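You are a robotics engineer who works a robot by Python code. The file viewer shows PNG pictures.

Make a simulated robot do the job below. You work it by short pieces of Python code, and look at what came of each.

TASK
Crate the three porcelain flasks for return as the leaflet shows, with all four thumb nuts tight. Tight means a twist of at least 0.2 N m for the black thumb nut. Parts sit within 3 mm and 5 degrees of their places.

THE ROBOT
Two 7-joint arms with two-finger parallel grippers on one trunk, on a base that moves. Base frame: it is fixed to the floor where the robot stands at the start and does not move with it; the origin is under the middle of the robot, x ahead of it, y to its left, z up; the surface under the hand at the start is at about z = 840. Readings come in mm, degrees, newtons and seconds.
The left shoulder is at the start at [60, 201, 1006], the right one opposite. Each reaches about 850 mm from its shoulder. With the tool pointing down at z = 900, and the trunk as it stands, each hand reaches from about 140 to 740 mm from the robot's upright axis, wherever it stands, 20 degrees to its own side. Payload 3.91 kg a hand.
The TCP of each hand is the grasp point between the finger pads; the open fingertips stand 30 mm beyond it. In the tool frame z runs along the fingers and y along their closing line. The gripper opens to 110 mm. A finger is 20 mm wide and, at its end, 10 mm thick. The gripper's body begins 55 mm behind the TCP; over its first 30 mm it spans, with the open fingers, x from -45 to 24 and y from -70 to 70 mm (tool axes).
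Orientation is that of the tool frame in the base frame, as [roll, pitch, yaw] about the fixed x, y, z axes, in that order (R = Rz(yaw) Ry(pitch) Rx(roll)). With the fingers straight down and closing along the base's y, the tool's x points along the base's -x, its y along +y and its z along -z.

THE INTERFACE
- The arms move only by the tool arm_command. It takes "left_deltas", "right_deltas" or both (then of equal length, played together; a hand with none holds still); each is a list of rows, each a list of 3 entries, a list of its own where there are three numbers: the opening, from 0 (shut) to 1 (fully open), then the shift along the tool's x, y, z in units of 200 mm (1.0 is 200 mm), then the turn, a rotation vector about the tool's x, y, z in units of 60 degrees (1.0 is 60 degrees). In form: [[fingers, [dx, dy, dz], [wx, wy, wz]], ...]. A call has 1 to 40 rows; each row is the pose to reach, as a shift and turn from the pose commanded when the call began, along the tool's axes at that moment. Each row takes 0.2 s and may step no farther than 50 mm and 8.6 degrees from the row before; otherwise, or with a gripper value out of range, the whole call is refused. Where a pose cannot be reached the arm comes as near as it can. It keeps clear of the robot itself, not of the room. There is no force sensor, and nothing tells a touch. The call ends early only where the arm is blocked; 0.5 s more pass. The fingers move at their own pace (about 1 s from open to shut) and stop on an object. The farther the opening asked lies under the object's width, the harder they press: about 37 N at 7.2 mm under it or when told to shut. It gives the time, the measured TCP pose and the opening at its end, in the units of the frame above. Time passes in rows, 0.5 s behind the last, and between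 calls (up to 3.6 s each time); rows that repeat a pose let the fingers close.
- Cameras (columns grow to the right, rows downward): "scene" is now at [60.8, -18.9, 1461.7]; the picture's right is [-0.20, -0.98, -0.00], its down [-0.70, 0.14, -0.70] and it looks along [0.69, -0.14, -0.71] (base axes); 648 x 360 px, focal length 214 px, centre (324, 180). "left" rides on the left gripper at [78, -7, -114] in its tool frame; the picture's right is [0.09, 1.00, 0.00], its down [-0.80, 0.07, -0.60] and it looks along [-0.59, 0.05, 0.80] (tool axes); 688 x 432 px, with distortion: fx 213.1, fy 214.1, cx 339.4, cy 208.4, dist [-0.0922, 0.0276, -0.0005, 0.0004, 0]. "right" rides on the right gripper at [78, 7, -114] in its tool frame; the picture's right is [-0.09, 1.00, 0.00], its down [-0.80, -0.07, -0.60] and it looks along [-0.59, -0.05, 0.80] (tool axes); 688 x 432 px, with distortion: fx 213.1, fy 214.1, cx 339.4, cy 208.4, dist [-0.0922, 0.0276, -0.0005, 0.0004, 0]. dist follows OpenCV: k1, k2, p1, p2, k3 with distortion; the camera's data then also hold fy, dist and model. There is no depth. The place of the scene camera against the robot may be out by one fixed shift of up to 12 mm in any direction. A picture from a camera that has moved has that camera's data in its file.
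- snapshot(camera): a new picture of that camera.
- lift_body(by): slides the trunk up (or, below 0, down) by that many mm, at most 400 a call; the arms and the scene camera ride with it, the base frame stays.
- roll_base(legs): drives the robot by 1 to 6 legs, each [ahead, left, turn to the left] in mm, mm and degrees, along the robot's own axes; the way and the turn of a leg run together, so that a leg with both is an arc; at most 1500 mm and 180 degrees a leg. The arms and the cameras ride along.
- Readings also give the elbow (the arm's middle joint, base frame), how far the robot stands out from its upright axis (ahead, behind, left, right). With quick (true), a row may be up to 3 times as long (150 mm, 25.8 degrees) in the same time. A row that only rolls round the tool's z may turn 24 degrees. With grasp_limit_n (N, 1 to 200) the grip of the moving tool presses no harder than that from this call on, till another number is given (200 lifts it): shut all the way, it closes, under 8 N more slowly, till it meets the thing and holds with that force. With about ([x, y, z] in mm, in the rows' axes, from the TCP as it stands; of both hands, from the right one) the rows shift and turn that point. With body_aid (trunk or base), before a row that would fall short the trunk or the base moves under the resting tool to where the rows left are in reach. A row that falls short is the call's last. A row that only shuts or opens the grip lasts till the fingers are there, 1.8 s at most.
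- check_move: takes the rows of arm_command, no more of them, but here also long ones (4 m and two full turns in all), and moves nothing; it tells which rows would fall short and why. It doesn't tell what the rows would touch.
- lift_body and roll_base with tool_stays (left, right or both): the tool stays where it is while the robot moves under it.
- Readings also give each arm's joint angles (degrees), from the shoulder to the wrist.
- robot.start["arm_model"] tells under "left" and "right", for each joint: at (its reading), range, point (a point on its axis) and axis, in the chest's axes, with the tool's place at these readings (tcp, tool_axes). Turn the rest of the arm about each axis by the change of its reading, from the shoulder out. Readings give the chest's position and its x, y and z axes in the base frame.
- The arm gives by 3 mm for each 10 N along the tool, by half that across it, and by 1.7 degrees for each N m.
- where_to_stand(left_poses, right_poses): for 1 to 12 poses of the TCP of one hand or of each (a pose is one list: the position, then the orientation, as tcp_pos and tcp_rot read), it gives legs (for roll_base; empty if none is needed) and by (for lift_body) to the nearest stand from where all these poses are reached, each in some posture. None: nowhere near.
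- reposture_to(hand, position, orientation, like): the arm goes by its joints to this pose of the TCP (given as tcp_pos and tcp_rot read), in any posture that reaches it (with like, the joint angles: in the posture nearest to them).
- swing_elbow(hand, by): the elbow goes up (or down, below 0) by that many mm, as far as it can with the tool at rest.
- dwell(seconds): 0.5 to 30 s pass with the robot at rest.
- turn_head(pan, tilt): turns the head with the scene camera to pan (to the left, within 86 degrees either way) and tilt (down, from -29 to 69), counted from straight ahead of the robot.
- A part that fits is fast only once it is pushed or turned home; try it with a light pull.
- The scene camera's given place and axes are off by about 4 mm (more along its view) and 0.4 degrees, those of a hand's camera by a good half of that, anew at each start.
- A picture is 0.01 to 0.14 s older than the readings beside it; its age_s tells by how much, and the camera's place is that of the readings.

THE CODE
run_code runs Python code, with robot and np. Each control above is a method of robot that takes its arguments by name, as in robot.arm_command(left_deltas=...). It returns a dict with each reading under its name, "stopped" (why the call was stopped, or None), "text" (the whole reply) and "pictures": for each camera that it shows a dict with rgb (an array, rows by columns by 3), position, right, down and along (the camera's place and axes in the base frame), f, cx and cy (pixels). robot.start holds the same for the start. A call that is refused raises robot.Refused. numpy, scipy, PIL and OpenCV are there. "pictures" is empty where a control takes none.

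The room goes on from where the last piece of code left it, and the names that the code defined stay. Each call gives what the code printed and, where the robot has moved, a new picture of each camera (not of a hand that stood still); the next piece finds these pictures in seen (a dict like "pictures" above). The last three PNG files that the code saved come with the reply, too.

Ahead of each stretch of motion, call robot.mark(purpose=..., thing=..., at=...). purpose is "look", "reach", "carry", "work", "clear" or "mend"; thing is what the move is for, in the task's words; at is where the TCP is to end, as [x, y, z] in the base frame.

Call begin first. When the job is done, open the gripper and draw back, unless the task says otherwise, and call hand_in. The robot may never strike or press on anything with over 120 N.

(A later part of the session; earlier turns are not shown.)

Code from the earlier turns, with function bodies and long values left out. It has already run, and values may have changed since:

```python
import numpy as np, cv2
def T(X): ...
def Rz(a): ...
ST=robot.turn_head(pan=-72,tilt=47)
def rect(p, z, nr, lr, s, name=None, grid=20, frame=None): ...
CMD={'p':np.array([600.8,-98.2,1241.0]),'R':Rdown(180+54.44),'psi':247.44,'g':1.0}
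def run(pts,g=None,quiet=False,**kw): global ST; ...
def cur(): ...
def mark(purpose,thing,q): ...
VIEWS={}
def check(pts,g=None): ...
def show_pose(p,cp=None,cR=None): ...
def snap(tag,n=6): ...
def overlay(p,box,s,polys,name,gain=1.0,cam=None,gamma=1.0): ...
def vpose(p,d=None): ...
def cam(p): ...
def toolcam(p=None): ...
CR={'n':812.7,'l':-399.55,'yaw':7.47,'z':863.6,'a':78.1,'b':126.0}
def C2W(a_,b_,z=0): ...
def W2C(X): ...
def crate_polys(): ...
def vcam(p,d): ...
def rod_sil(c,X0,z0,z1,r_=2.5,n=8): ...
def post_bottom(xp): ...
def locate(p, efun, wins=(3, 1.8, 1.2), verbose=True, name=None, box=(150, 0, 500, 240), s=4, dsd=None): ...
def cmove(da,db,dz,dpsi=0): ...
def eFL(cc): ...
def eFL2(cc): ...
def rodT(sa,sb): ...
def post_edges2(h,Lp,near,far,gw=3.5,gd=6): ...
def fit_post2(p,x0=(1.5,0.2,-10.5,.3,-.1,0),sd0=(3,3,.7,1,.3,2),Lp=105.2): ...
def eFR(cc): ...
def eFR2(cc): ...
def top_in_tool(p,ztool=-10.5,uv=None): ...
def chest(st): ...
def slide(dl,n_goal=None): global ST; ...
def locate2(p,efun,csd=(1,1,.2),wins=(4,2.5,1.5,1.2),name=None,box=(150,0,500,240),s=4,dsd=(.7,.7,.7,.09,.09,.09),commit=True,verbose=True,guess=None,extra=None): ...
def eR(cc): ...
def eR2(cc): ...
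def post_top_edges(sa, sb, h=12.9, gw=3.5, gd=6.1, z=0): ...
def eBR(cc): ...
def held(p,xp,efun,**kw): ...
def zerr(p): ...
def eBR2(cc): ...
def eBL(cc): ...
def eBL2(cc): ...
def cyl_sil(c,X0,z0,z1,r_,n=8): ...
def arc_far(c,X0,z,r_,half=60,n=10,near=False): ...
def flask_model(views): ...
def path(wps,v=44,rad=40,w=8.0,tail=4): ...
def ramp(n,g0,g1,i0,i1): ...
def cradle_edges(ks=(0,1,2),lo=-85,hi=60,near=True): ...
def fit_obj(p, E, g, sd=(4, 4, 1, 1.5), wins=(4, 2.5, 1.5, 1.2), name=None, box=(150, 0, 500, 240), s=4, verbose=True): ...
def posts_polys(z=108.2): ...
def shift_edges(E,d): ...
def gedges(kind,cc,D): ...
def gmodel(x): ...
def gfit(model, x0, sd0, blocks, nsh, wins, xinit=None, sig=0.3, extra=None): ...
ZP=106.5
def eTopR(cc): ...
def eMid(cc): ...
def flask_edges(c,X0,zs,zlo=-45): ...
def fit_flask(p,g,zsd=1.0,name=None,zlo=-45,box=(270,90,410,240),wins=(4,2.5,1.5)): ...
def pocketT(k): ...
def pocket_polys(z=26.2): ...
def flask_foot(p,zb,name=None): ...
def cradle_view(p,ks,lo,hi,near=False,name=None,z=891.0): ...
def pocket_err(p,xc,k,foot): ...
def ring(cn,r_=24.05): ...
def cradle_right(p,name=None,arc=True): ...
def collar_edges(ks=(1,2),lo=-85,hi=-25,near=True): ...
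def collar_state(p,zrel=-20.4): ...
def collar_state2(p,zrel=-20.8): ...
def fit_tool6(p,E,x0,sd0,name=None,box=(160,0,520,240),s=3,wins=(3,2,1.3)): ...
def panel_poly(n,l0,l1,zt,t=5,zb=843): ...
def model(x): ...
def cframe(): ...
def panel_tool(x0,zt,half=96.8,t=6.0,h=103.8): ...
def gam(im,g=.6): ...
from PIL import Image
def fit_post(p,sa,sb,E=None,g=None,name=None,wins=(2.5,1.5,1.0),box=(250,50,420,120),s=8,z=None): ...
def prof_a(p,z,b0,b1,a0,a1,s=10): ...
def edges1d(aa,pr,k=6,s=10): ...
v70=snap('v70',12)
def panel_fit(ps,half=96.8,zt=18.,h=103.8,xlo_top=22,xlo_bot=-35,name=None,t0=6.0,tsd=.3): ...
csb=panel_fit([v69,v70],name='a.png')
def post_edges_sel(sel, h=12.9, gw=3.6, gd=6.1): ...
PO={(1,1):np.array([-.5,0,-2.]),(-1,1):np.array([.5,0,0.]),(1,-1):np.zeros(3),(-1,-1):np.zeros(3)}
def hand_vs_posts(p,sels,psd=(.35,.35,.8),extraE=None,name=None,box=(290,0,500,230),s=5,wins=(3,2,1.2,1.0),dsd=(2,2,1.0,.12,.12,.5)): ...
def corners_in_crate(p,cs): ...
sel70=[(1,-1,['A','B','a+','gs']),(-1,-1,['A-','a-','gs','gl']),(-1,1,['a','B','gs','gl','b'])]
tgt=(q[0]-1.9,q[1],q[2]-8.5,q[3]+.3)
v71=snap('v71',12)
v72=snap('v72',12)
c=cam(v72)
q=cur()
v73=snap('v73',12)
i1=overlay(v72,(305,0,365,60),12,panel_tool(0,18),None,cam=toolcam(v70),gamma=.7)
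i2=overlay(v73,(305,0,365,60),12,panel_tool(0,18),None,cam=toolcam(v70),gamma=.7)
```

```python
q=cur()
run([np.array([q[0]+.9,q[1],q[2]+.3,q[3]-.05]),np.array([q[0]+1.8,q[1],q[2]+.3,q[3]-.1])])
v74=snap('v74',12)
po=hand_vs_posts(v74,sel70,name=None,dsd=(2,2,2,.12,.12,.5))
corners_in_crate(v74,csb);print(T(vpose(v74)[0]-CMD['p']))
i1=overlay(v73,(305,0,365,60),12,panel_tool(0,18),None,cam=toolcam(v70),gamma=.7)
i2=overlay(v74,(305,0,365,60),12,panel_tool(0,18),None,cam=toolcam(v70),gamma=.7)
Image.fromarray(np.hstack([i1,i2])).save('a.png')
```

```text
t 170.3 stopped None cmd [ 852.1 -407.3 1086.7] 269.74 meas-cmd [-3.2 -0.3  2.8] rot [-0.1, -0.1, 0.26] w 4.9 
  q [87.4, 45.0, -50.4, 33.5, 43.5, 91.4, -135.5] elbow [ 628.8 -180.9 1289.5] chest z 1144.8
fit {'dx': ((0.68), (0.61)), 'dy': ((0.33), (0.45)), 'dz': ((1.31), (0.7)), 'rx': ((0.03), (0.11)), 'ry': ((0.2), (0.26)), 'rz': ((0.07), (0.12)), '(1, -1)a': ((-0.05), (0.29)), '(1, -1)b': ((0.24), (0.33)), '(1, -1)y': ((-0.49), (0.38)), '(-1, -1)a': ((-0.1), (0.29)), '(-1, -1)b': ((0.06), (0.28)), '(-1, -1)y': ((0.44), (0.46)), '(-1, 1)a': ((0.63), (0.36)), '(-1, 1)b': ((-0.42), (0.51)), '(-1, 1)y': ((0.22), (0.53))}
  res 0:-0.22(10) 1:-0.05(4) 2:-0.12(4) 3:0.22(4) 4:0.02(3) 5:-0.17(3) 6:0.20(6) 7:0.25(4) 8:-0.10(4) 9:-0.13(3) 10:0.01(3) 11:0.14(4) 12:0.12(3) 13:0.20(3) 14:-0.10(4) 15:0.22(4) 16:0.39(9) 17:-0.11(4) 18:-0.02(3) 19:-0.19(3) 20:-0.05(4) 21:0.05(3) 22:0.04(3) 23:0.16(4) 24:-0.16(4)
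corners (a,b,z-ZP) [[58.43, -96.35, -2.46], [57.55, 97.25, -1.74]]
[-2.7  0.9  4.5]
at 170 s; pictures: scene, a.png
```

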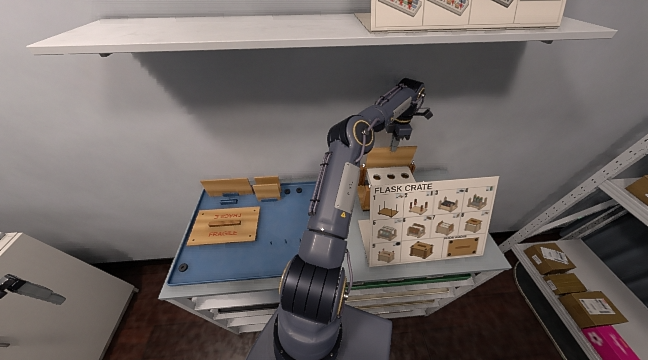

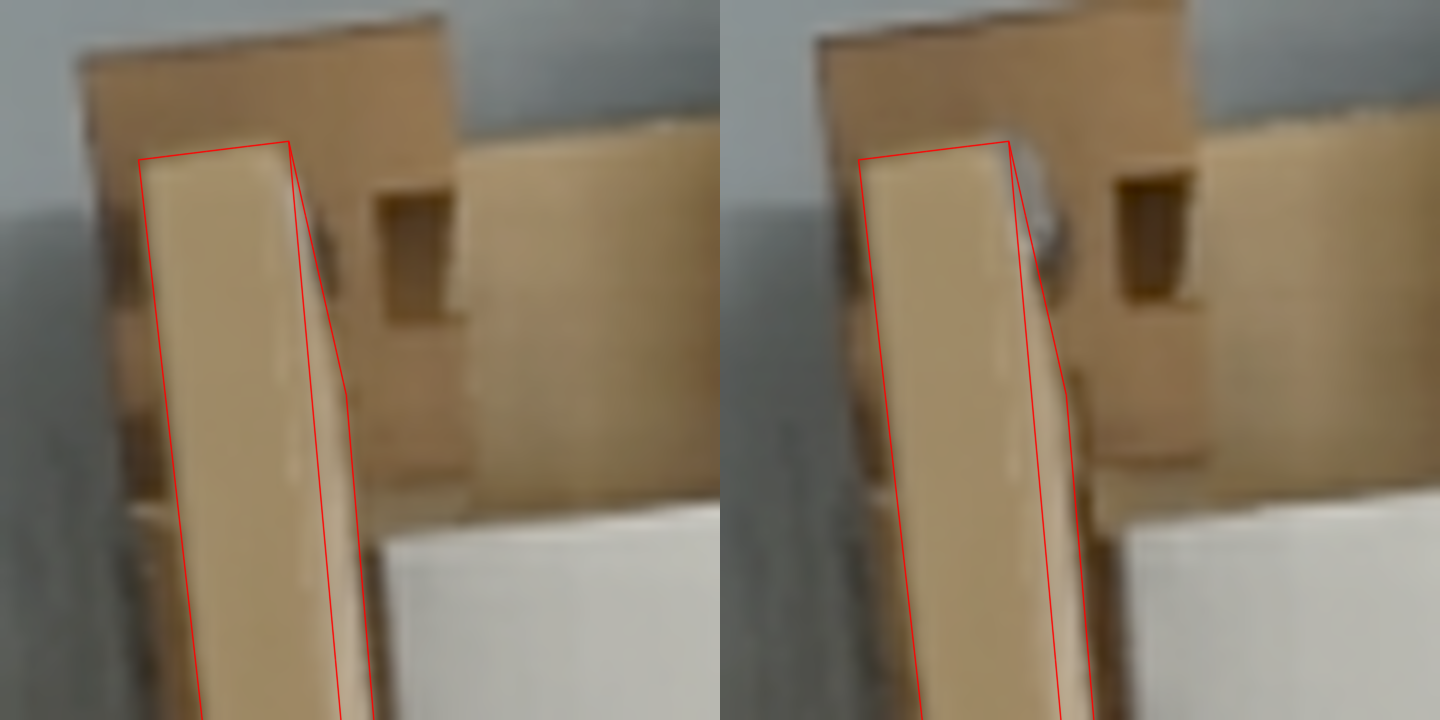

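```python
q=cur()
run(path([(851.7,-407.6,1068,269.7)],v=8,tail=1))
v75=snap('v75',6);print(zerr(v75))
i1=overlay(v75,(280,0,400,120),8,panel_tool(0,18),'a.png',cam=toolcam(v70),gamma=.7)
```

```text
t 171.3 stopped None cmd [ 851.7 -407.6 1068. ] 269.7 meas-cmd [-4.1  1.   3.5] rot [0.0, 0.0, 0.3] w 4.9 
  q [85.8, 46.0, -52.8, 36.8, 45.5, 88.9, -137.2] elbow [ 634.8 -182.4 1284.4] chest z 1145.3
3.3232944945170857
at 171 s; pictures: scene, right, a.png
```

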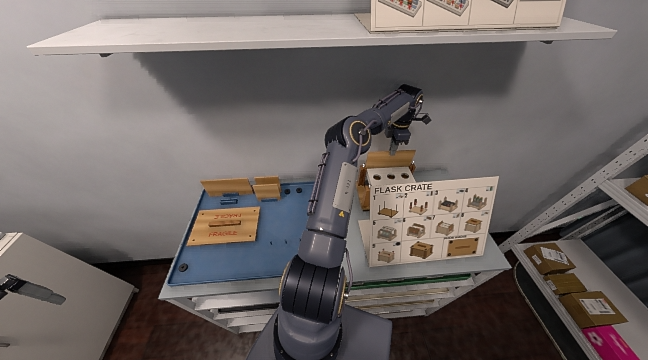

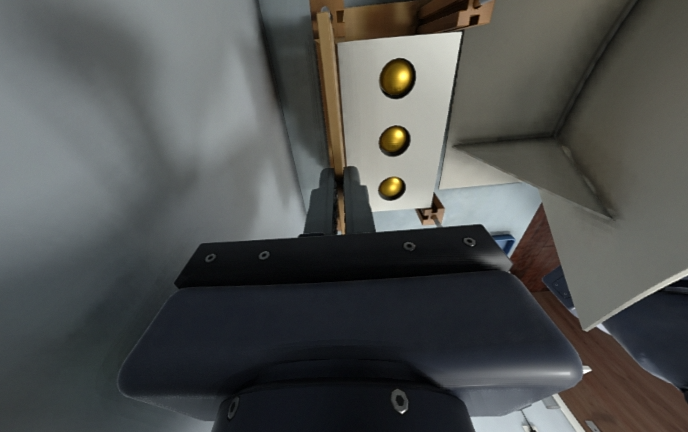

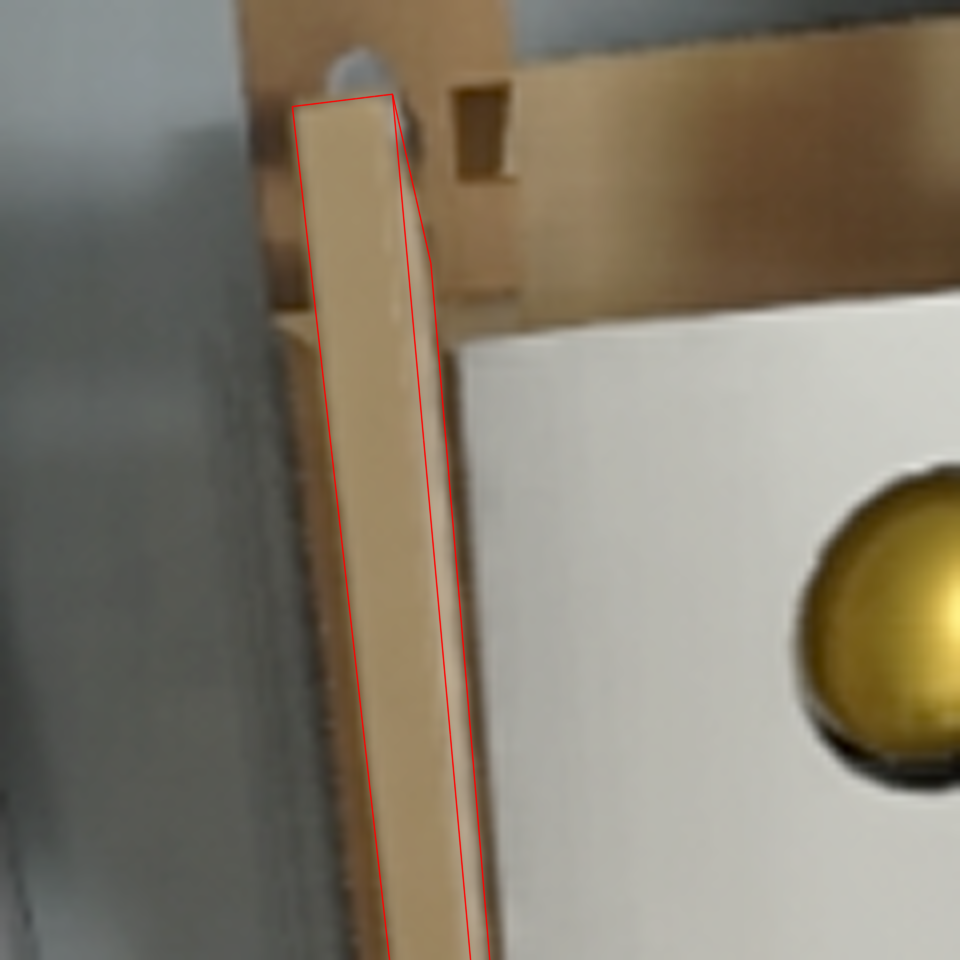

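```python
pts=path([(851.7,-407.6,996,269.7)],v=18,tail=2);print(len(pts),check(pts)[:200])
run(pts)
v76=snap('v76',6);print(zerr(v76))
i1=overlay(v76,(220,0,520,240),4,panel_tool(0,18),'a.png',cam=toolcam(v70),gamma=.7)
```

```text
6 every row is in reach
t 172.8 stopped None cmd [ 851.7 -407.6  996. ] 269.7 meas-cmd [-3.2  1.8  3.6] rot [0.0, -0.3, 0.3] w 4.9 
  q [84.3, 50.3, -50.6, 42.3, 45.5, 79.9, -138.8] elbow [ 644.  -173.2 1260.1] chest z 1145.3
3.6281882066806475
at 173 s; pictures: scene, right, a.png
```

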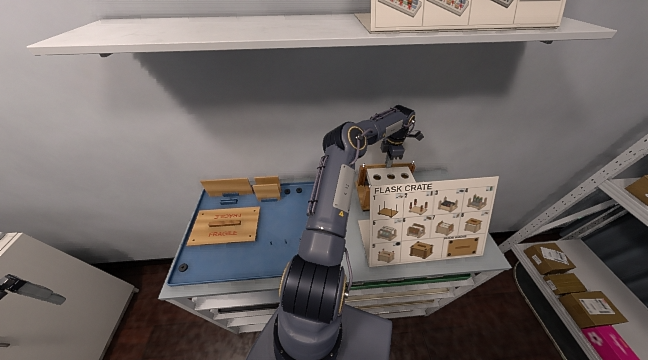

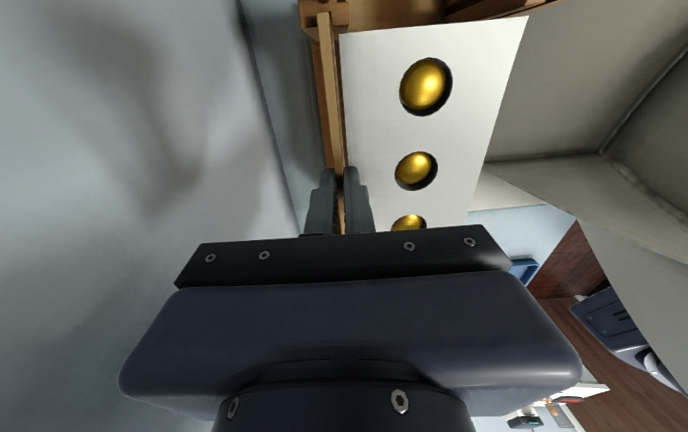

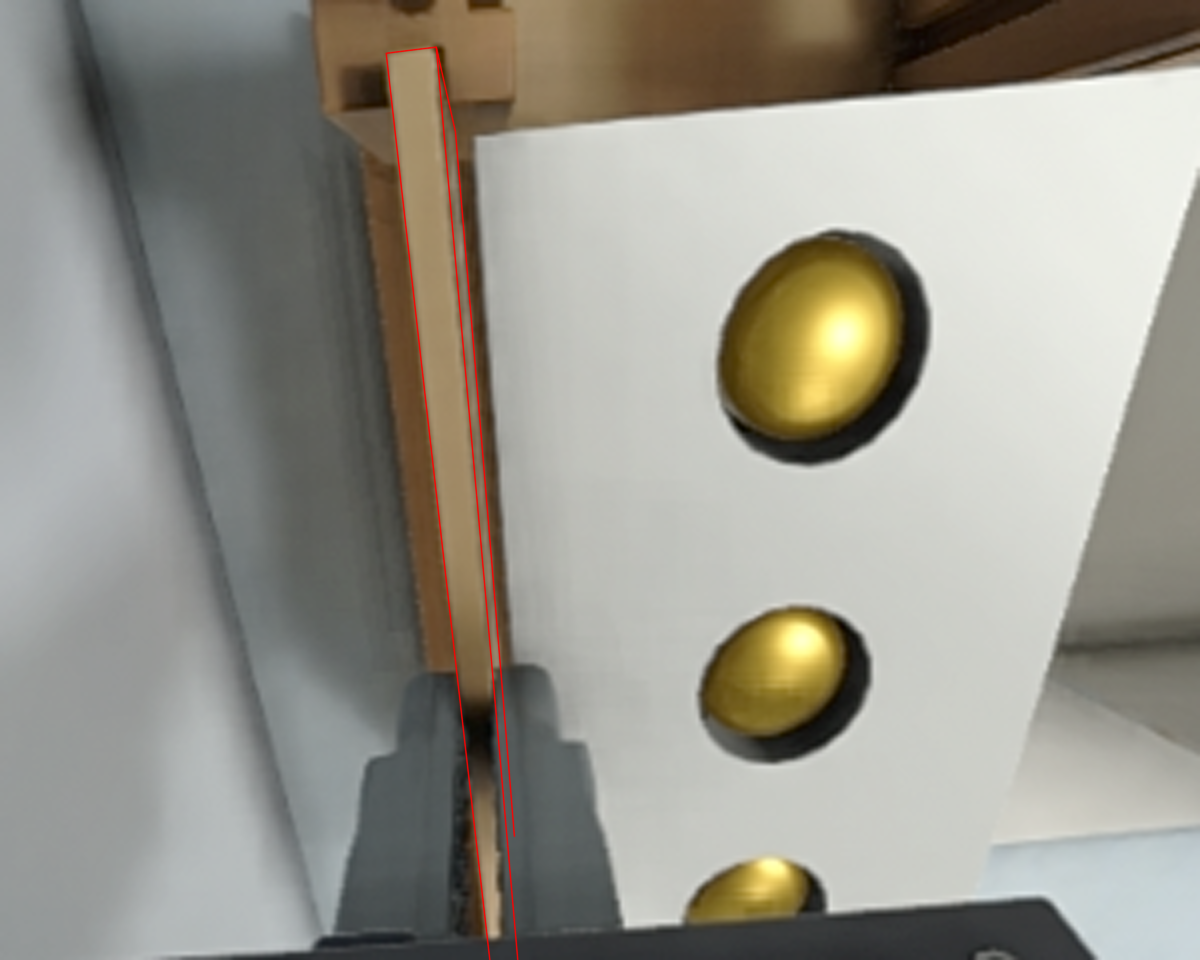

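```python
q=cur();mark('clear','long wall panel',q)
run([q],g=0.22)
v77=snap('v77',8)
i1=overlay(v77,(220,0,520,240),4,panel_tool(0,30.6),'a.png',cam=toolcam(v70),gamma=.7)
```

```text
t 173.7 stopped None cmd [ 851.7 -407.6  996. ] 269.7 meas-cmd [-2.3  1.4  3.9] rot [-0.1, -0.3, -0.2] w 23.9 
  q [84.5, 50.5, -50.6, 41.8, 45.6, 80.2, -138.1] elbow [ 643.1 -173.8 1261.8] chest z 1145.3
at 174 s; pictures: scene, right, a.png
```

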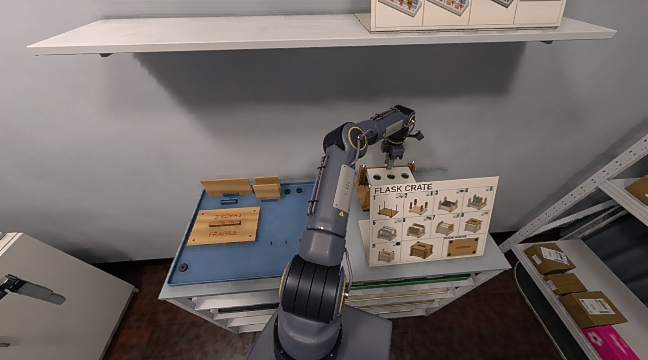

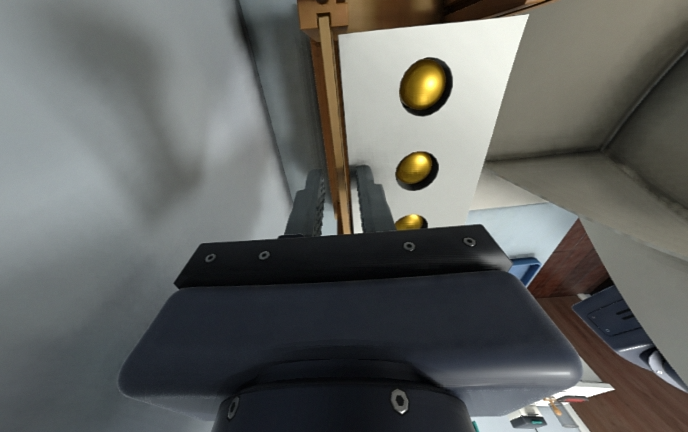

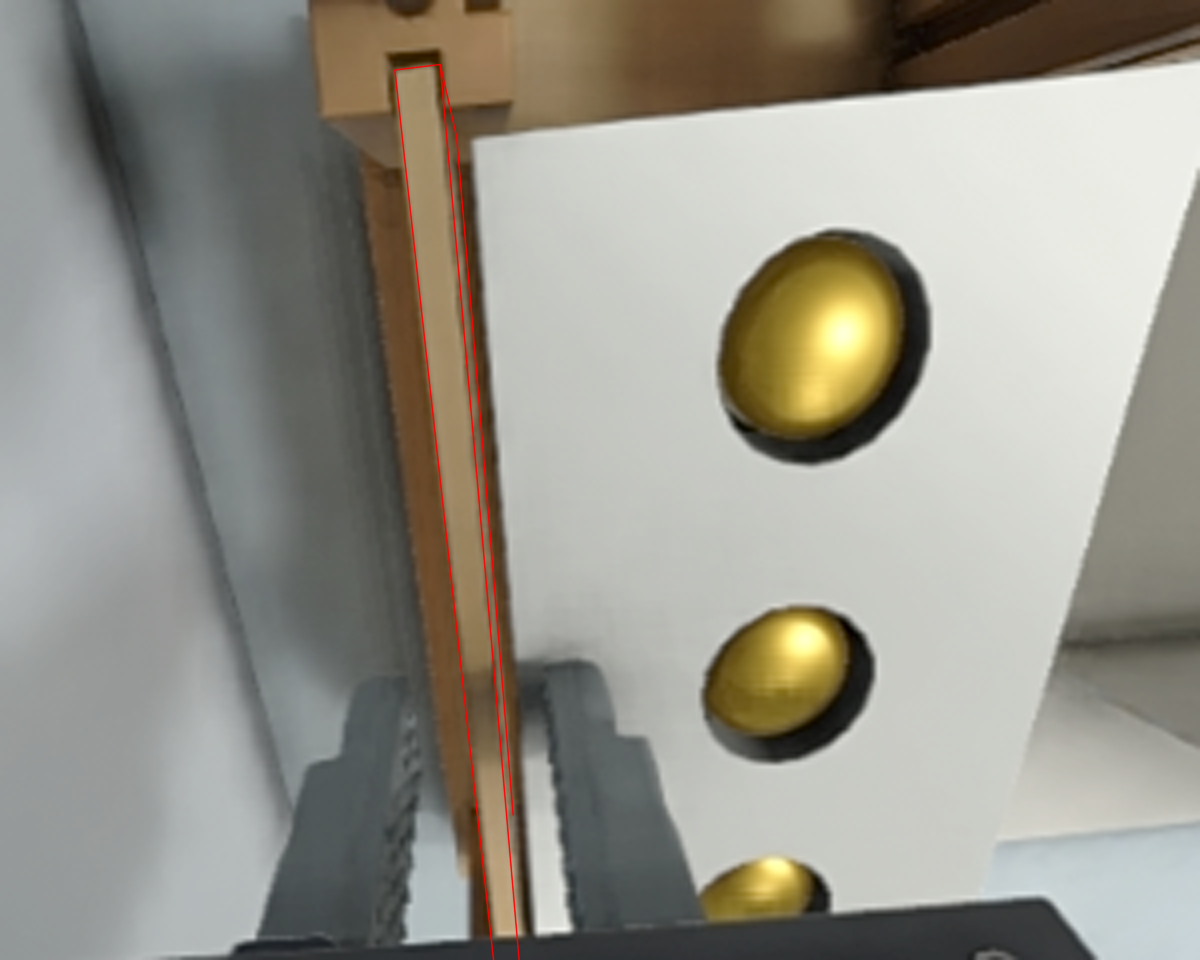

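```python
for t in['v65','v66','v67','v68','v69']:
    p=VIEWS[t];print(t,T(p['cp']),round(np.degrees(np.arctan2(*T(p['cR'][:,0])[[1,0]]))%360,2),T(vpose(p)[0]-p['cp']),p['st'].get('gripper_mm',None))
print(ST.keys())
p=VIEWS['v67'];Image.fromarray(np.hstack([overlay(VIEWS['v66'],(200,0,480,240),3,[],None),overlay(p,(200,0,480,240),3,[],None)])).save('a.png')
pts=path([(850,-407.6,1040,269.7),(835,-280,1050,270),(849,270,1020,270),(850.6,286.5,992,270)],rad=[25,60,15],tail=4);print(len(pts),check(pts)[:600])
```

```text
v65 [ 792.4 -405.3  984.5] 269.9 [-2.9 -0.4  0.1] None
v66 [ 792.4 -355.3 1058. ] 269.9 [-2.3 -0.3  4.1] None
v67 [ 805.  286. 1000.] 270.0 [-3.1  0.2  1.7] None
v68 [805.5 286.4 963.5] 270.2 [-1.9  1.4  2.2] None
v69 [ 795. -255. 1122.] 269.9 [-3.4  0.9  2.3] None
dict_keys(['stopped', 'text', 't', 'left_tcp_pos', 'left_tcp_rot', 'left_gripper_width', 'left_joint angles', 'left_elbow', 'right_tcp_pos', 'right_tcp_rot', 'right_gripper_width', 'right_joint angles', 'right_elbow', "right joints allow a turn about the tool's z of", 'trunk travel left (down, up)', 'robot x, y, heading', 'stands out', 'chest position', 'chest axes', 'head pan, tilt', 'pictures'])
21 every row is in reach
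at 174 s; pictures: scene, a.png
```

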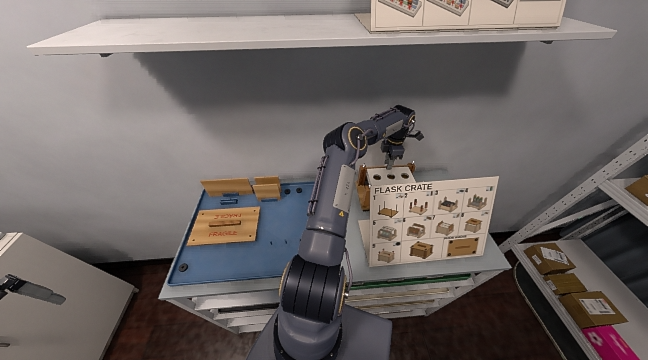

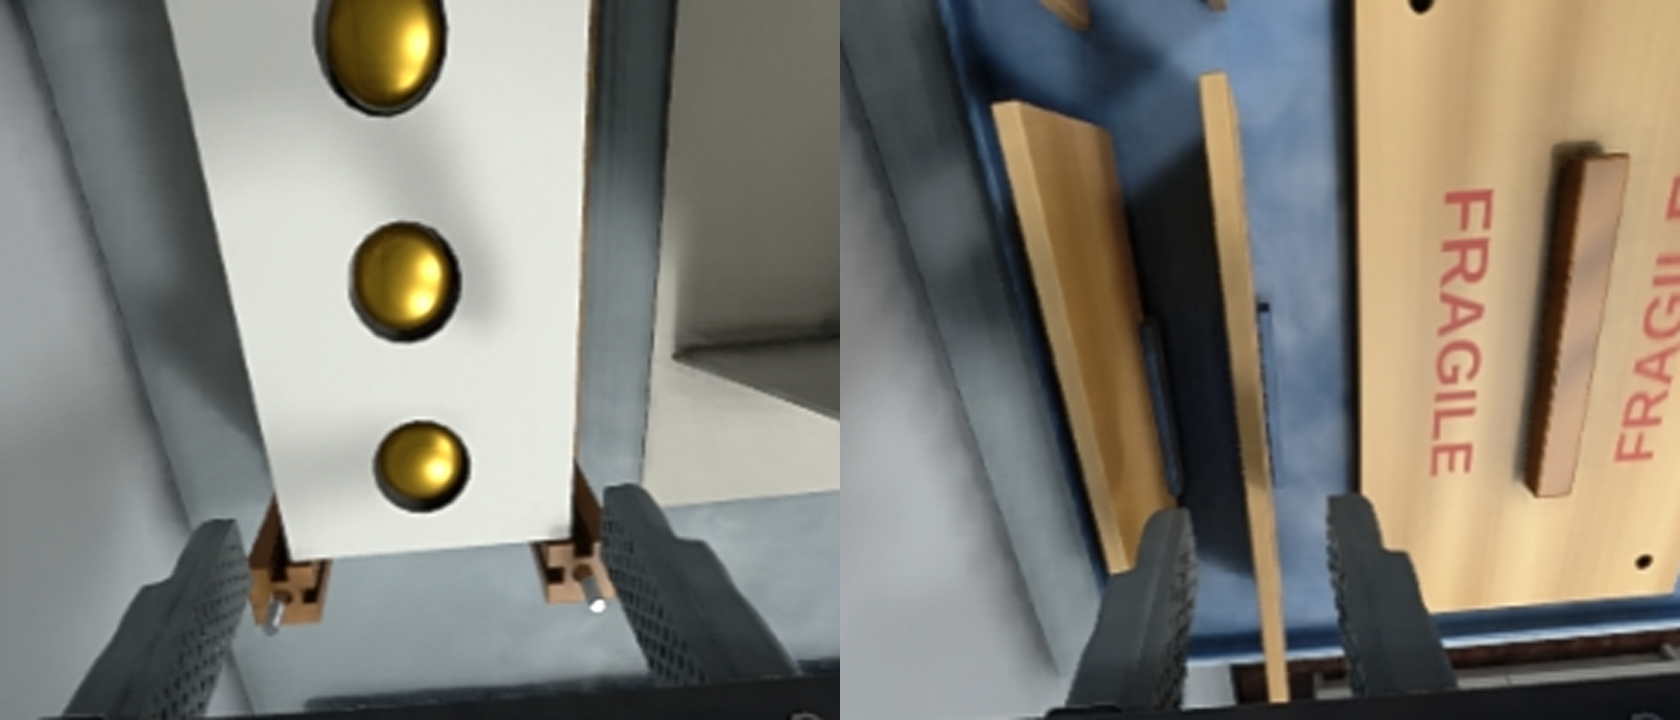

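```python
mark('reach','second long wall panel',(850.5,286.4,963.5))
pts=path([(850,-407.6,1046,269.7),(845,-270,1046,270),(850,250,1020,270),(850.4,286.4,995,270)],rad=[25,60,25],tail=4);print(len(pts),check(pts)[:200])
run(pts,g=ramp(len(pts),.22,.3,2,8))
v78=snap('v78',8)
PT=[('s',(3,-90,0),(3,30,0),30),('s',(-3,-90,0),(-3,30,0),30),('s',(-2,-96.8,0),(2,-96.8,0),5)]
x,_,_=fit_obj(v78,PT,[847.6,286.5,947,0],sd=(3,3,.5,1),name='a.png',box=(240,0,440,240),s=4)
```

```text
20 every row is in reach
t 178.5 stopped None cmd [850.4 286.4 995. ] 270.0 meas-cmd [-2.3 -0.2  0.9] rot [-0.3, -0.3, 0.1] w 33.4 
  q [14.5, 66.0, -59.3, 32.9, 37.1, 81.7, -64.9] elbow [ 568.4  155.8 1250.2] chest z 1146.5
fit {'n': ((847.38), (0.09)), 'l': ((286.08), (0.25)), 'z': ((949.46), (1.89)), 'yaw': ((0.33), (0.05))}
  res 0:-0.11(30) 1:0.24(30) 2:0.06(5)
obj-tcp (n,l,z) [-1.16, -0.89, -46.79] obj yaw 0.33 hand psi 270.07 tcp-cmd [-1.9  0.6  1.2]
at 179 s; pictures: scene, right, a.png
```

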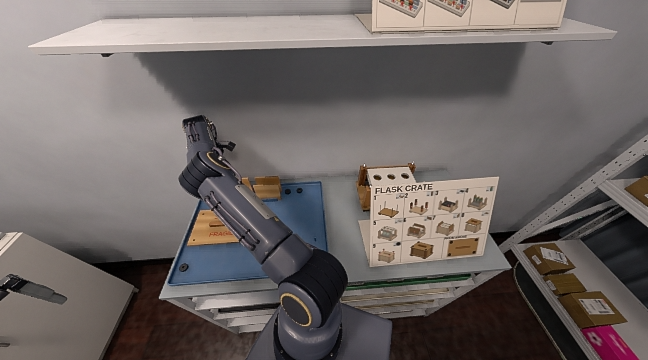

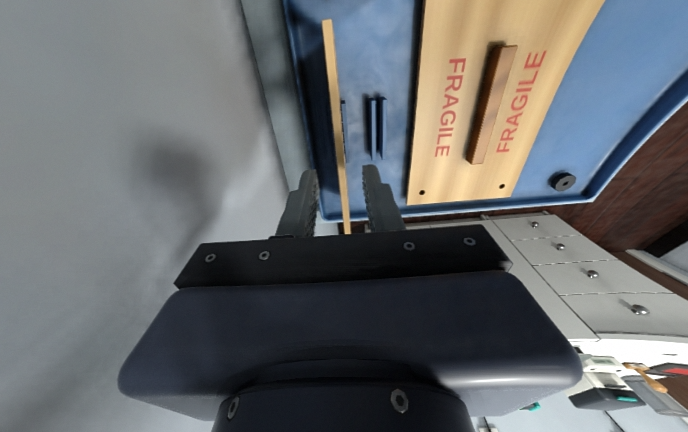

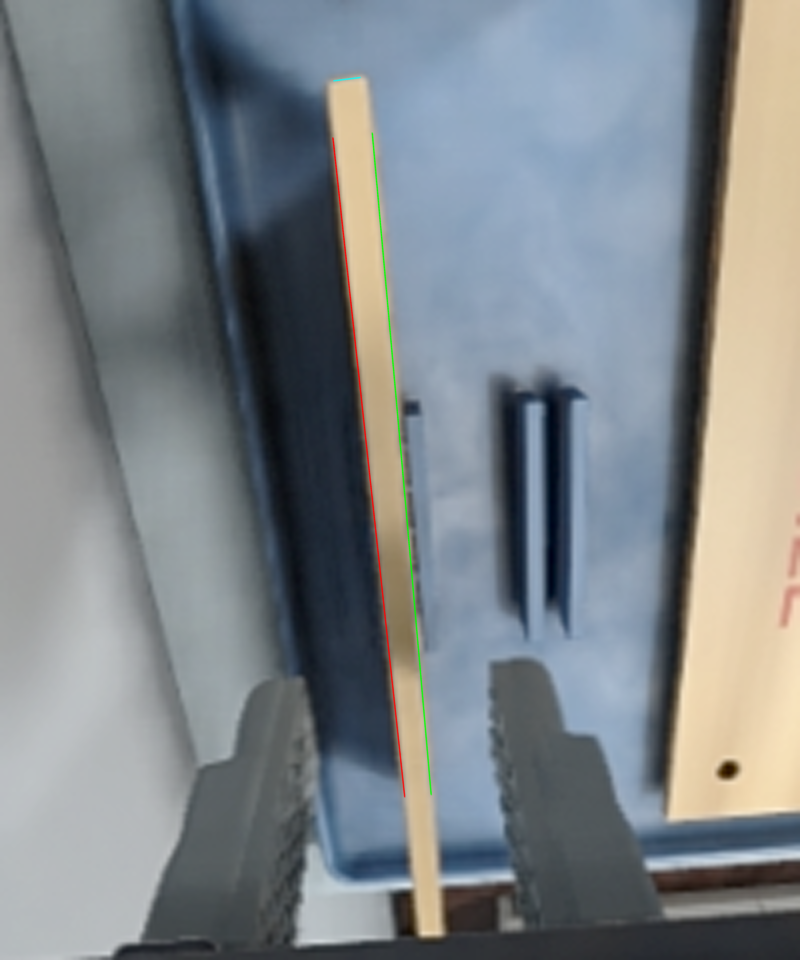

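```python
tgt=(850.0,285.9,964,270.3)
pts=path([tgt],v=16,tail=1)
run(pts+[np.array(tgt)],g=ramp(len(pts),.28,.16,0,len(pts)-1)+[0.0],grasp_limit_n=30)
v79=snap('v79',8);show_pose(v79)
i1=overlay(v79,(260,0,420,240),4,panel_tool(0,18),'a.png',cam=toolcam(v70),gamma=.8)
cs79=panel_fit([v79]);print(T(vpose(v79)[0]))
```

```text
t 181.0 stopped None cmd [850.  285.9 964. ] 270.3 meas-cmd [-2.5  2.2  2.7] rot [-0.2, 0.0, -0.2] w 4.8 
  q [15.2, 67.9, -58.0, 34.2, 37.3, 78.4, -65.4] elbow [ 568.9  156.4 1238.3] chest z 1146.5
cam-derived tcp-cmd [-0.9  1.6  2.5] rotvec(n,l,z) [-0.04, 0.29, -0.1]
fit {'x0': ((0.8), (0.09)), 'y0': ((-0.23), (0.08)), 'rx': ((0.0), (0.06)), 'ry': ((0.18), (0.3)), 'rz': ((-0.06), (0.05)), 't': ((5.55), (0.1))}
  res 0:0.00(40) 1:0.01(40) 2:0.02(6) 3:0.07(14)
bottom corners (tool) [[97.92, -0.34, 121.5], [-95.68, -0.14, 122.1]]
[848.3 287.8 966.6]
at 181 s; pictures: scene, right, a.png
```

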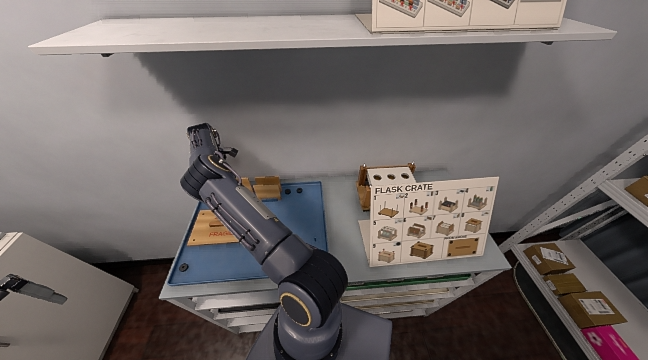

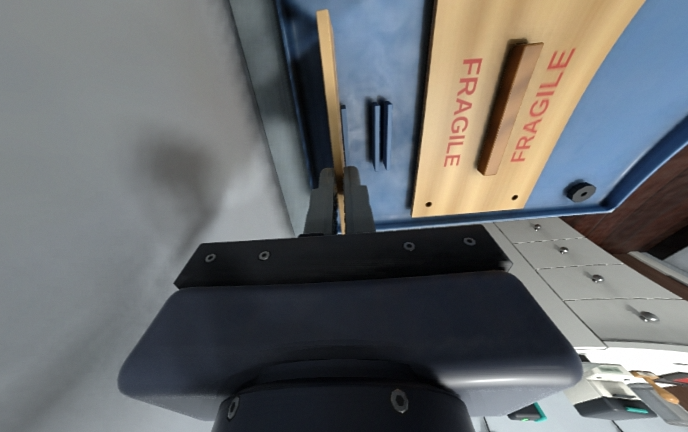

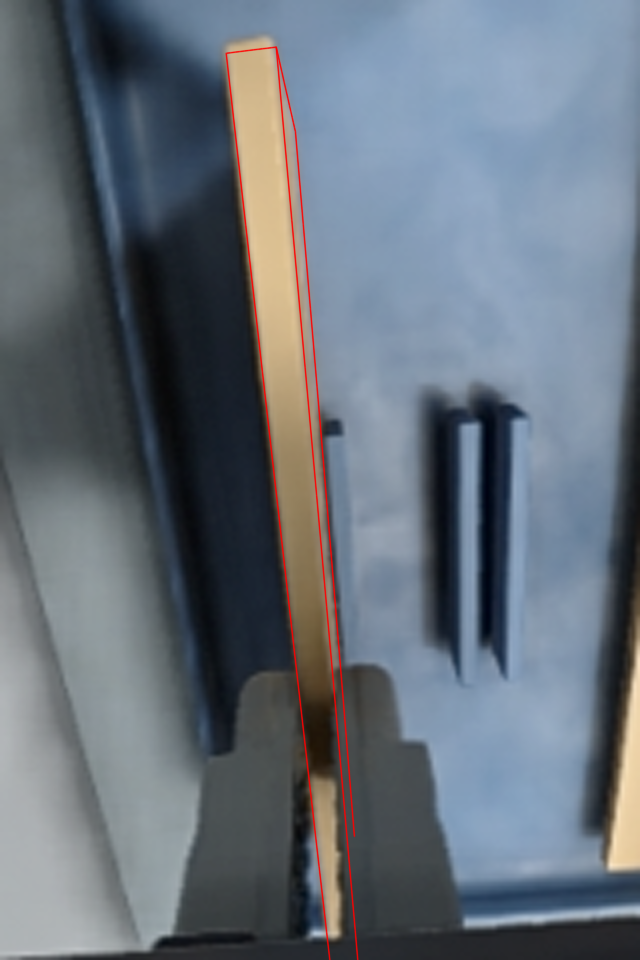

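```python
mark('carry','second long wall panel',(735.2,-406.3,996))
pts=path([(850,285.9,1008,270.3),(765,262,1080,270.2),(740,-120,1125,270),(735.2,-406.3,1122,269.8),(735.2,-406.3,1101,269.8)],rad=[14,50,60,8],tail=5,v=42);print(len(pts),check(pts)[:200]);print(np.round(pts[:8],1))
run(pts)
v80=snap('v80',12);show_pose(v80)
overlay(v80,(170,0,450,240),4,posts_polys(ZP),'a.png',cam=cam(v80),gamma=.7)
```

```text
24 every row is in reach
[[ 850.   285.9  984.6  270.3]
 [ 835.4  281.8 1020.4  270.3]
 [ 804.7  273.2 1046.4  270.2]
 [ 776.7  256.4 1070.7  270.2]
 [ 762.6  221.1 1084.6  270.2]
 [ 759.7  180.3 1089.6  270.2]
 [ 757.   139.5 1094.4  270.1]
 [ 754.3   98.7 1099.2  270.1]]
t 186.9 stopped None cmd [ 735.2 -406.3 1101. ] 269.8 meas-cmd [-1.8 -0.9  3. ] rot [0.1, 0.1, 0.0] w 4.8 
  q [74.5, 30.3, -62.2, 68.6, 39.9, 80.1, -153.5] elbow [ 593.9 -131.1 1365. ] chest z 1145.6
cam-derived tcp-cmd [-0.7  0.6  4.3] rotvec(n,l,z) [0.12, -0.07, -0.13]
at 187 s; pictures: scene, right, a.png
```

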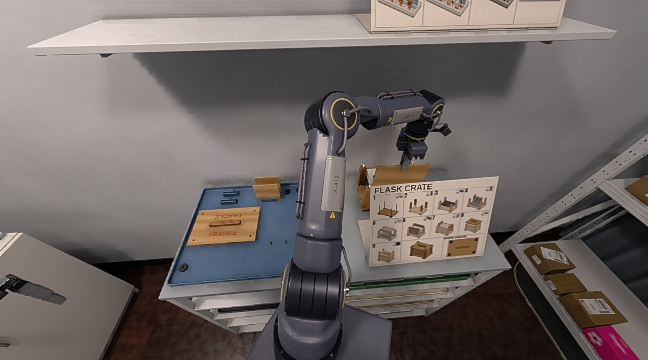

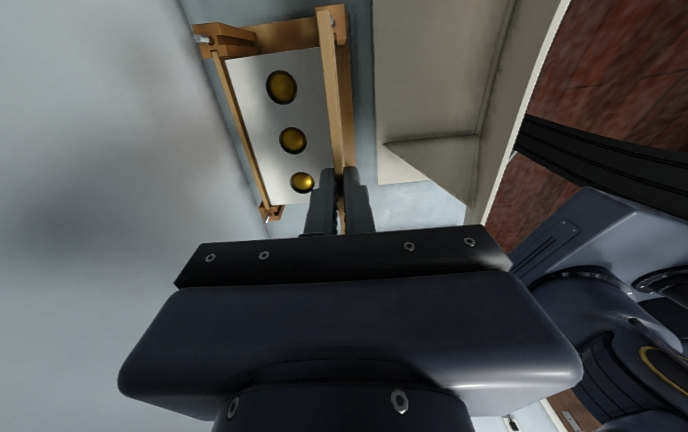

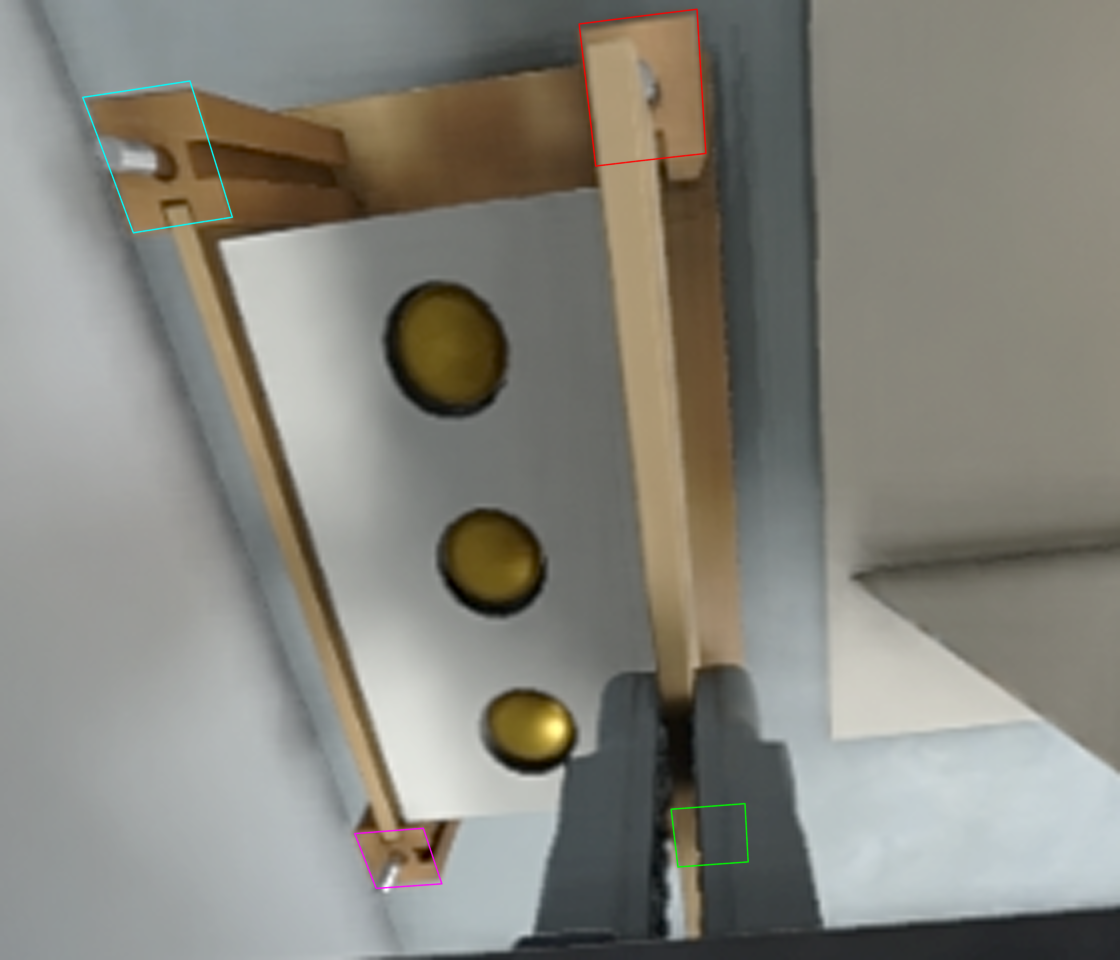

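```python
cs80=panel_fit([v80],zt=19,name='a.png')
sel80=[(-1,-1,['A','B','b']),(1,-1,['A','B','a','gs']),(1,1,['A-','B','a','gs'])]
PO[(1,1)]=np.array([-.4,0,-1.])
exB=[('s',(-35,-CR['b'],0),(35,-CR['b'],0),12),('s',(-CR['a'],-70,0),(-CR['a'],70,0),20)]
po=hand_vs_posts(v80,sel80,name='b.png',box=(170,0,400,230),dsd=(2,2,2,.12,.12,.5),extraE=exB)
corners_in_crate(v80,cs80);print(T(vpose(v80)[0]-CMD['p']))
c=cam(v80)
Image.fromarray(gam(rect(c,CR['z']+ZP,(-80,-40),(-125,-70),20,None,grid=10,frame=cframe()),.7)).save('c.png')
```

```text
fit {'x0': ((0.85), (0.08)), 'y0': ((0.07), (0.09)), 'rx': ((0.01), (0.07)), 'ry': ((0.08), (0.26)), 'rz': ((-0.13), (0.05)), 't': ((5.61), (0.11))}
  res 0:-0.03(40) 1:-0.01(40) 2:-0.04(6) 3:-0.03(12)
bottom corners (tool) [[97.8, -0.16, 122.66], [-95.8, 0.27, 122.94]]
fit {'dx': ((-0.06), (0.5)), 'dy': ((0.08), (0.72)), 'dz': ((1.26), (0.48)), 'rx': ((0.12), (0.16)), 'ry': ((0.06), (0.12)), 'rz': ((-0.08), (0.11)), '(-1, -1)a': ((-0.37), (0.28)), '(-1, -1)b': ((0.98), (0.33)), '(-1, -1)y': ((0.64), (0.38)), '(1, -1)a': ((-0.26), (0.29)), '(1, -1)b': ((0.67), (0.35)), '(1, -1)y': ((-2.33), (0.36)), '(1, 1)a': ((0.59), (0.53)), '(1, 1)b': ((-0.1), (0.33)), '(1, 1)y': ((-0.19), (0.89))}
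  res 0:0.02(10) 1:0.09(10) 2:0.27(4) 3:- 4:0.06(8) 5:-0.10(10) 6:0.01(4) 7:-0.04(4) 8:0.00(4) 9:0.01(3) 10:-0.45(3) 11:-0.37(6) 12:-0.23(9) 13:-0.15(3) 14:0.24(2) 15:0.25(4) 16:-0.15(3) 17:-0.14(3) 18:-0.04(12) 19:-0.01(20)
corners (a,b,z-ZP) [[-57.02, -97.31, 11.33], [-56.88, 96.29, 11.77]]
[-1.3 -0.1  4.9]
at 187 s; pictures: a.png, b.png, c.png
```

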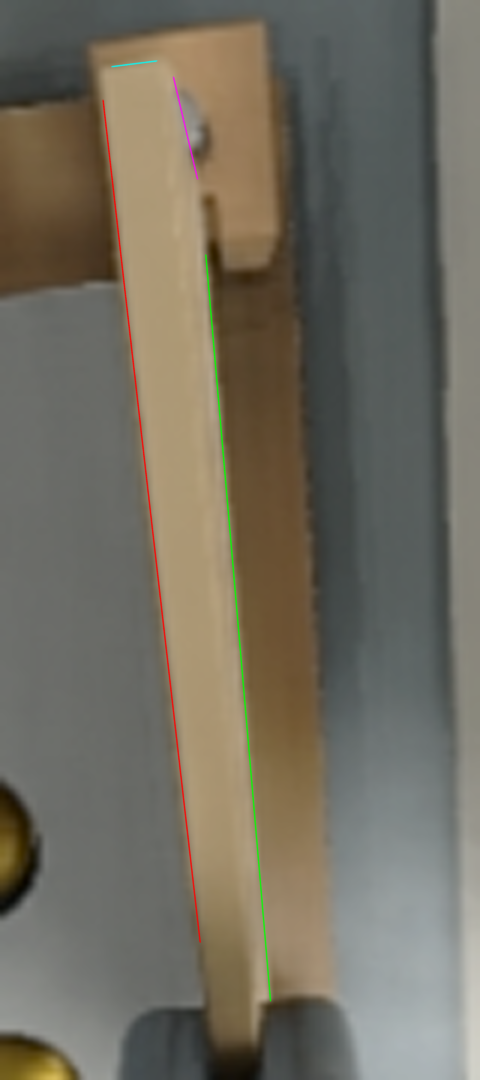

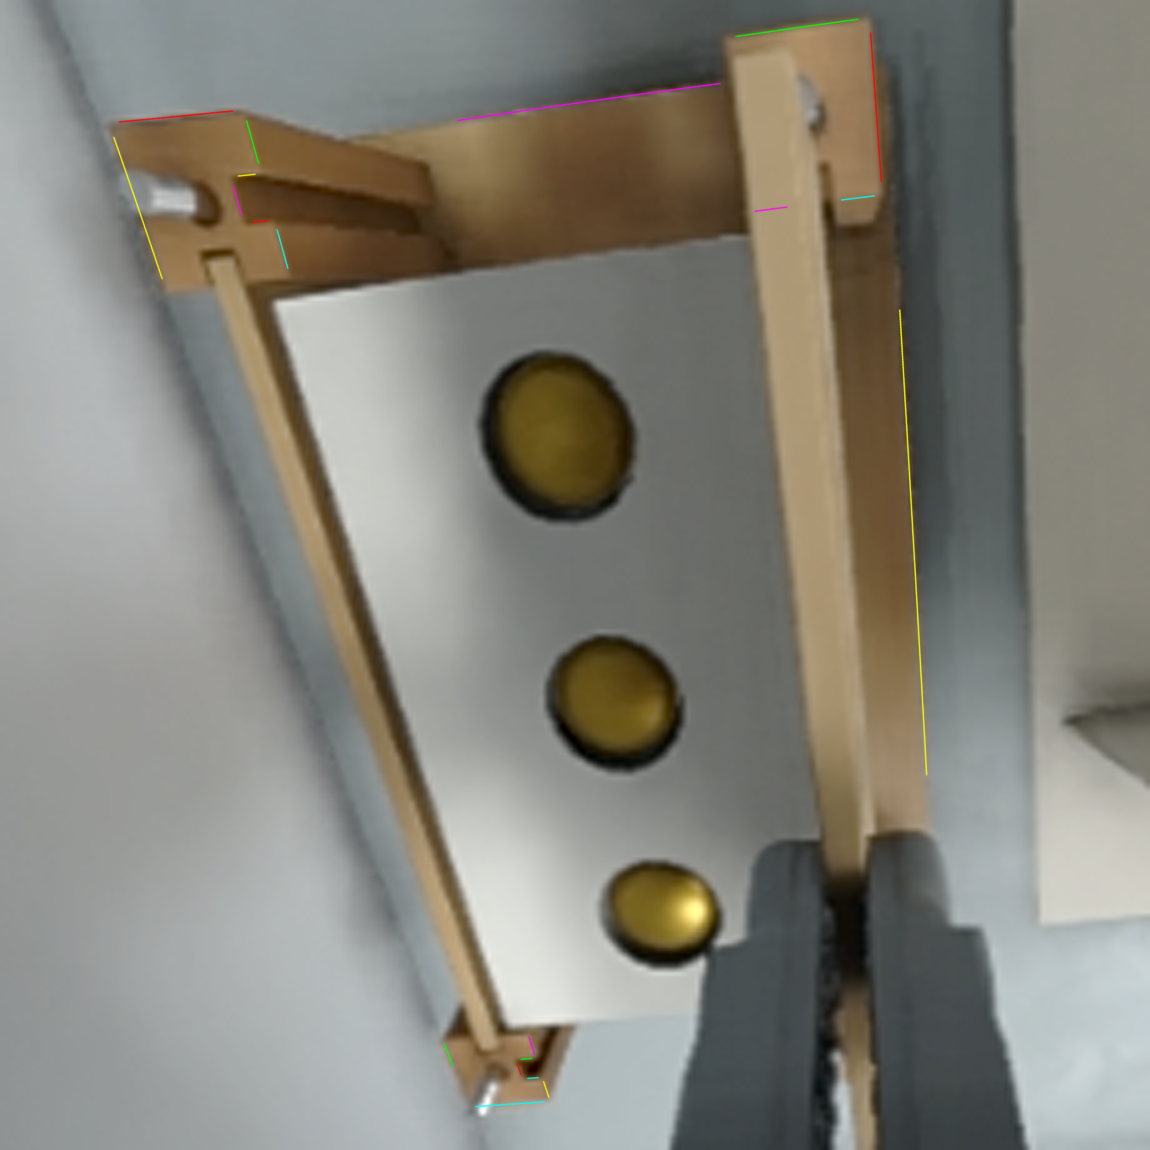

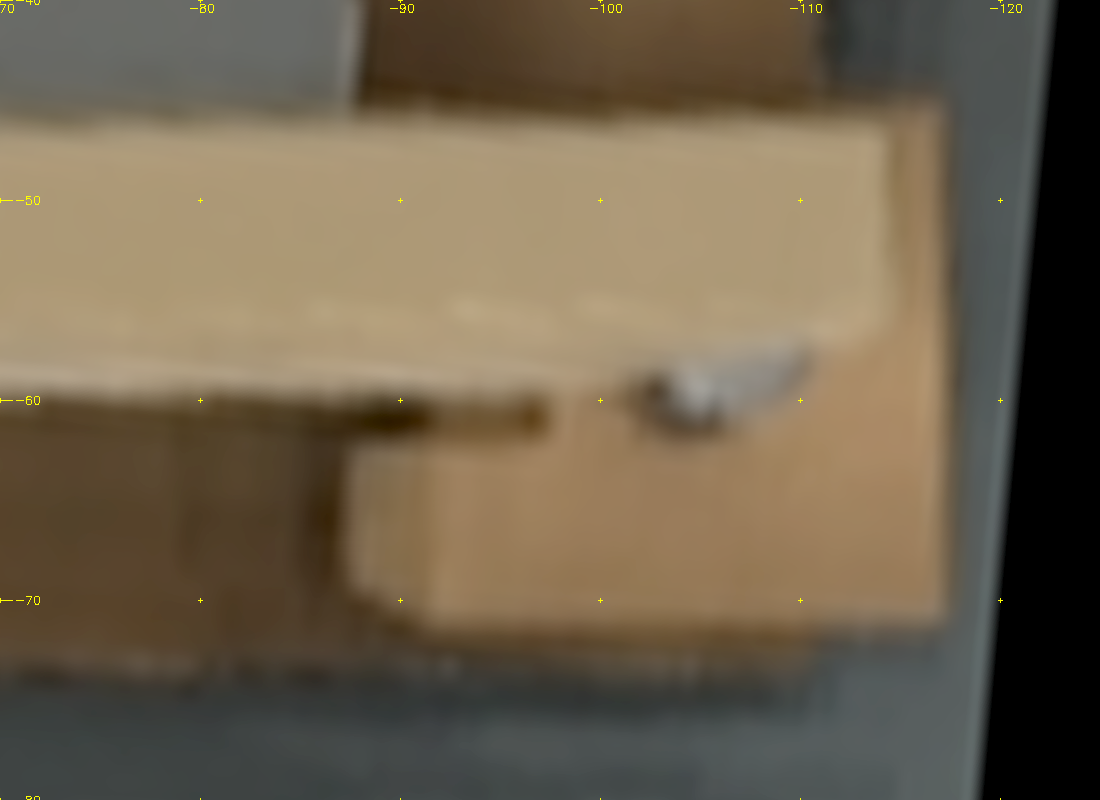

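```python
q=cur()
run(path([(q[0]+.2,q[1]+.4,q[2]-8,q[3]-.33)],v=6,tail=1))
v81=snap('v81',12)
po=hand_vs_posts(v81,sel80,name=None,box=(170,0,400,230),dsd=(2,2,2,.12,.12,.5),extraE=exB)
corners_in_crate(v81,cs80);print(T(vpose(v81)[0]-CMD['p']))
c=cam(v81)
Image.fromarray(gam(rect(c,CR['z']+ZP,(-80,-40),(-125,-70),20,None,grid=10,frame=cframe()),.7)).save('c.png')
```

```text
t 187.7 stopped None cmd [ 735.4 -405.9 1093. ] 269.47 meas-cmd [-0.4  0.1  3.2] rot [0.1, 0.2, -0.17] w 4.8 
  q [74.5, 30.8, -61.9, 69.4, 40.2, 79.1, -153.1] elbow [ 594.  -136.  1363.3] chest z 1145.6
fit {'dx': ((-0.57), (0.62)), 'dy': ((-0.1), (0.68)), 'dz': ((1.5), (0.54)), 'rx': ((0.13), (0.16)), 'ry': ((0.17), (0.15)), 'rz': ((0.05), (0.11)), '(-1, -1)a': ((-0.13), (0.27)), '(-1, -1)b': ((0.69), (0.34)), '(-1, -1)y': ((1.01), (0.46)), '(1, -1)a': ((-0.21), (0.3)), '(1, -1)b': ((0.7), (0.34)), '(1, -1)y': ((-1.83), (0.34)), '(1, 1)a': ((0.16), (0.51)), '(1, 1)b': ((-0.42), (0.5)), '(1, 1)y': ((1.49), (1.05))}
  res 0:-0.03(10) 1:0.17(6) 2:0.25(4) 3:-0.72(1) 4:-0.40(7) 5:-0.03(10) 6:-0.12(4) 7:-0.03(4) 8:0.18(4) 9:0.03(3) 10:-0.23(3) 11:-0.35(6) 12:-0.11(9) 13:-0.41(4) 14:0.47(3) 15:0.03(4) 16:-0.12(3) 17:0.08(3) 18:-0.08(12) 19:-0.01(20)
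corners (a,b,z-ZP) [[-57.1, -96.57, 2.78], [-55.64, 97.02, 3.32]]
[-0.8  0.2  4.4]
at 188 s; pictures: scene, right, c.png
```

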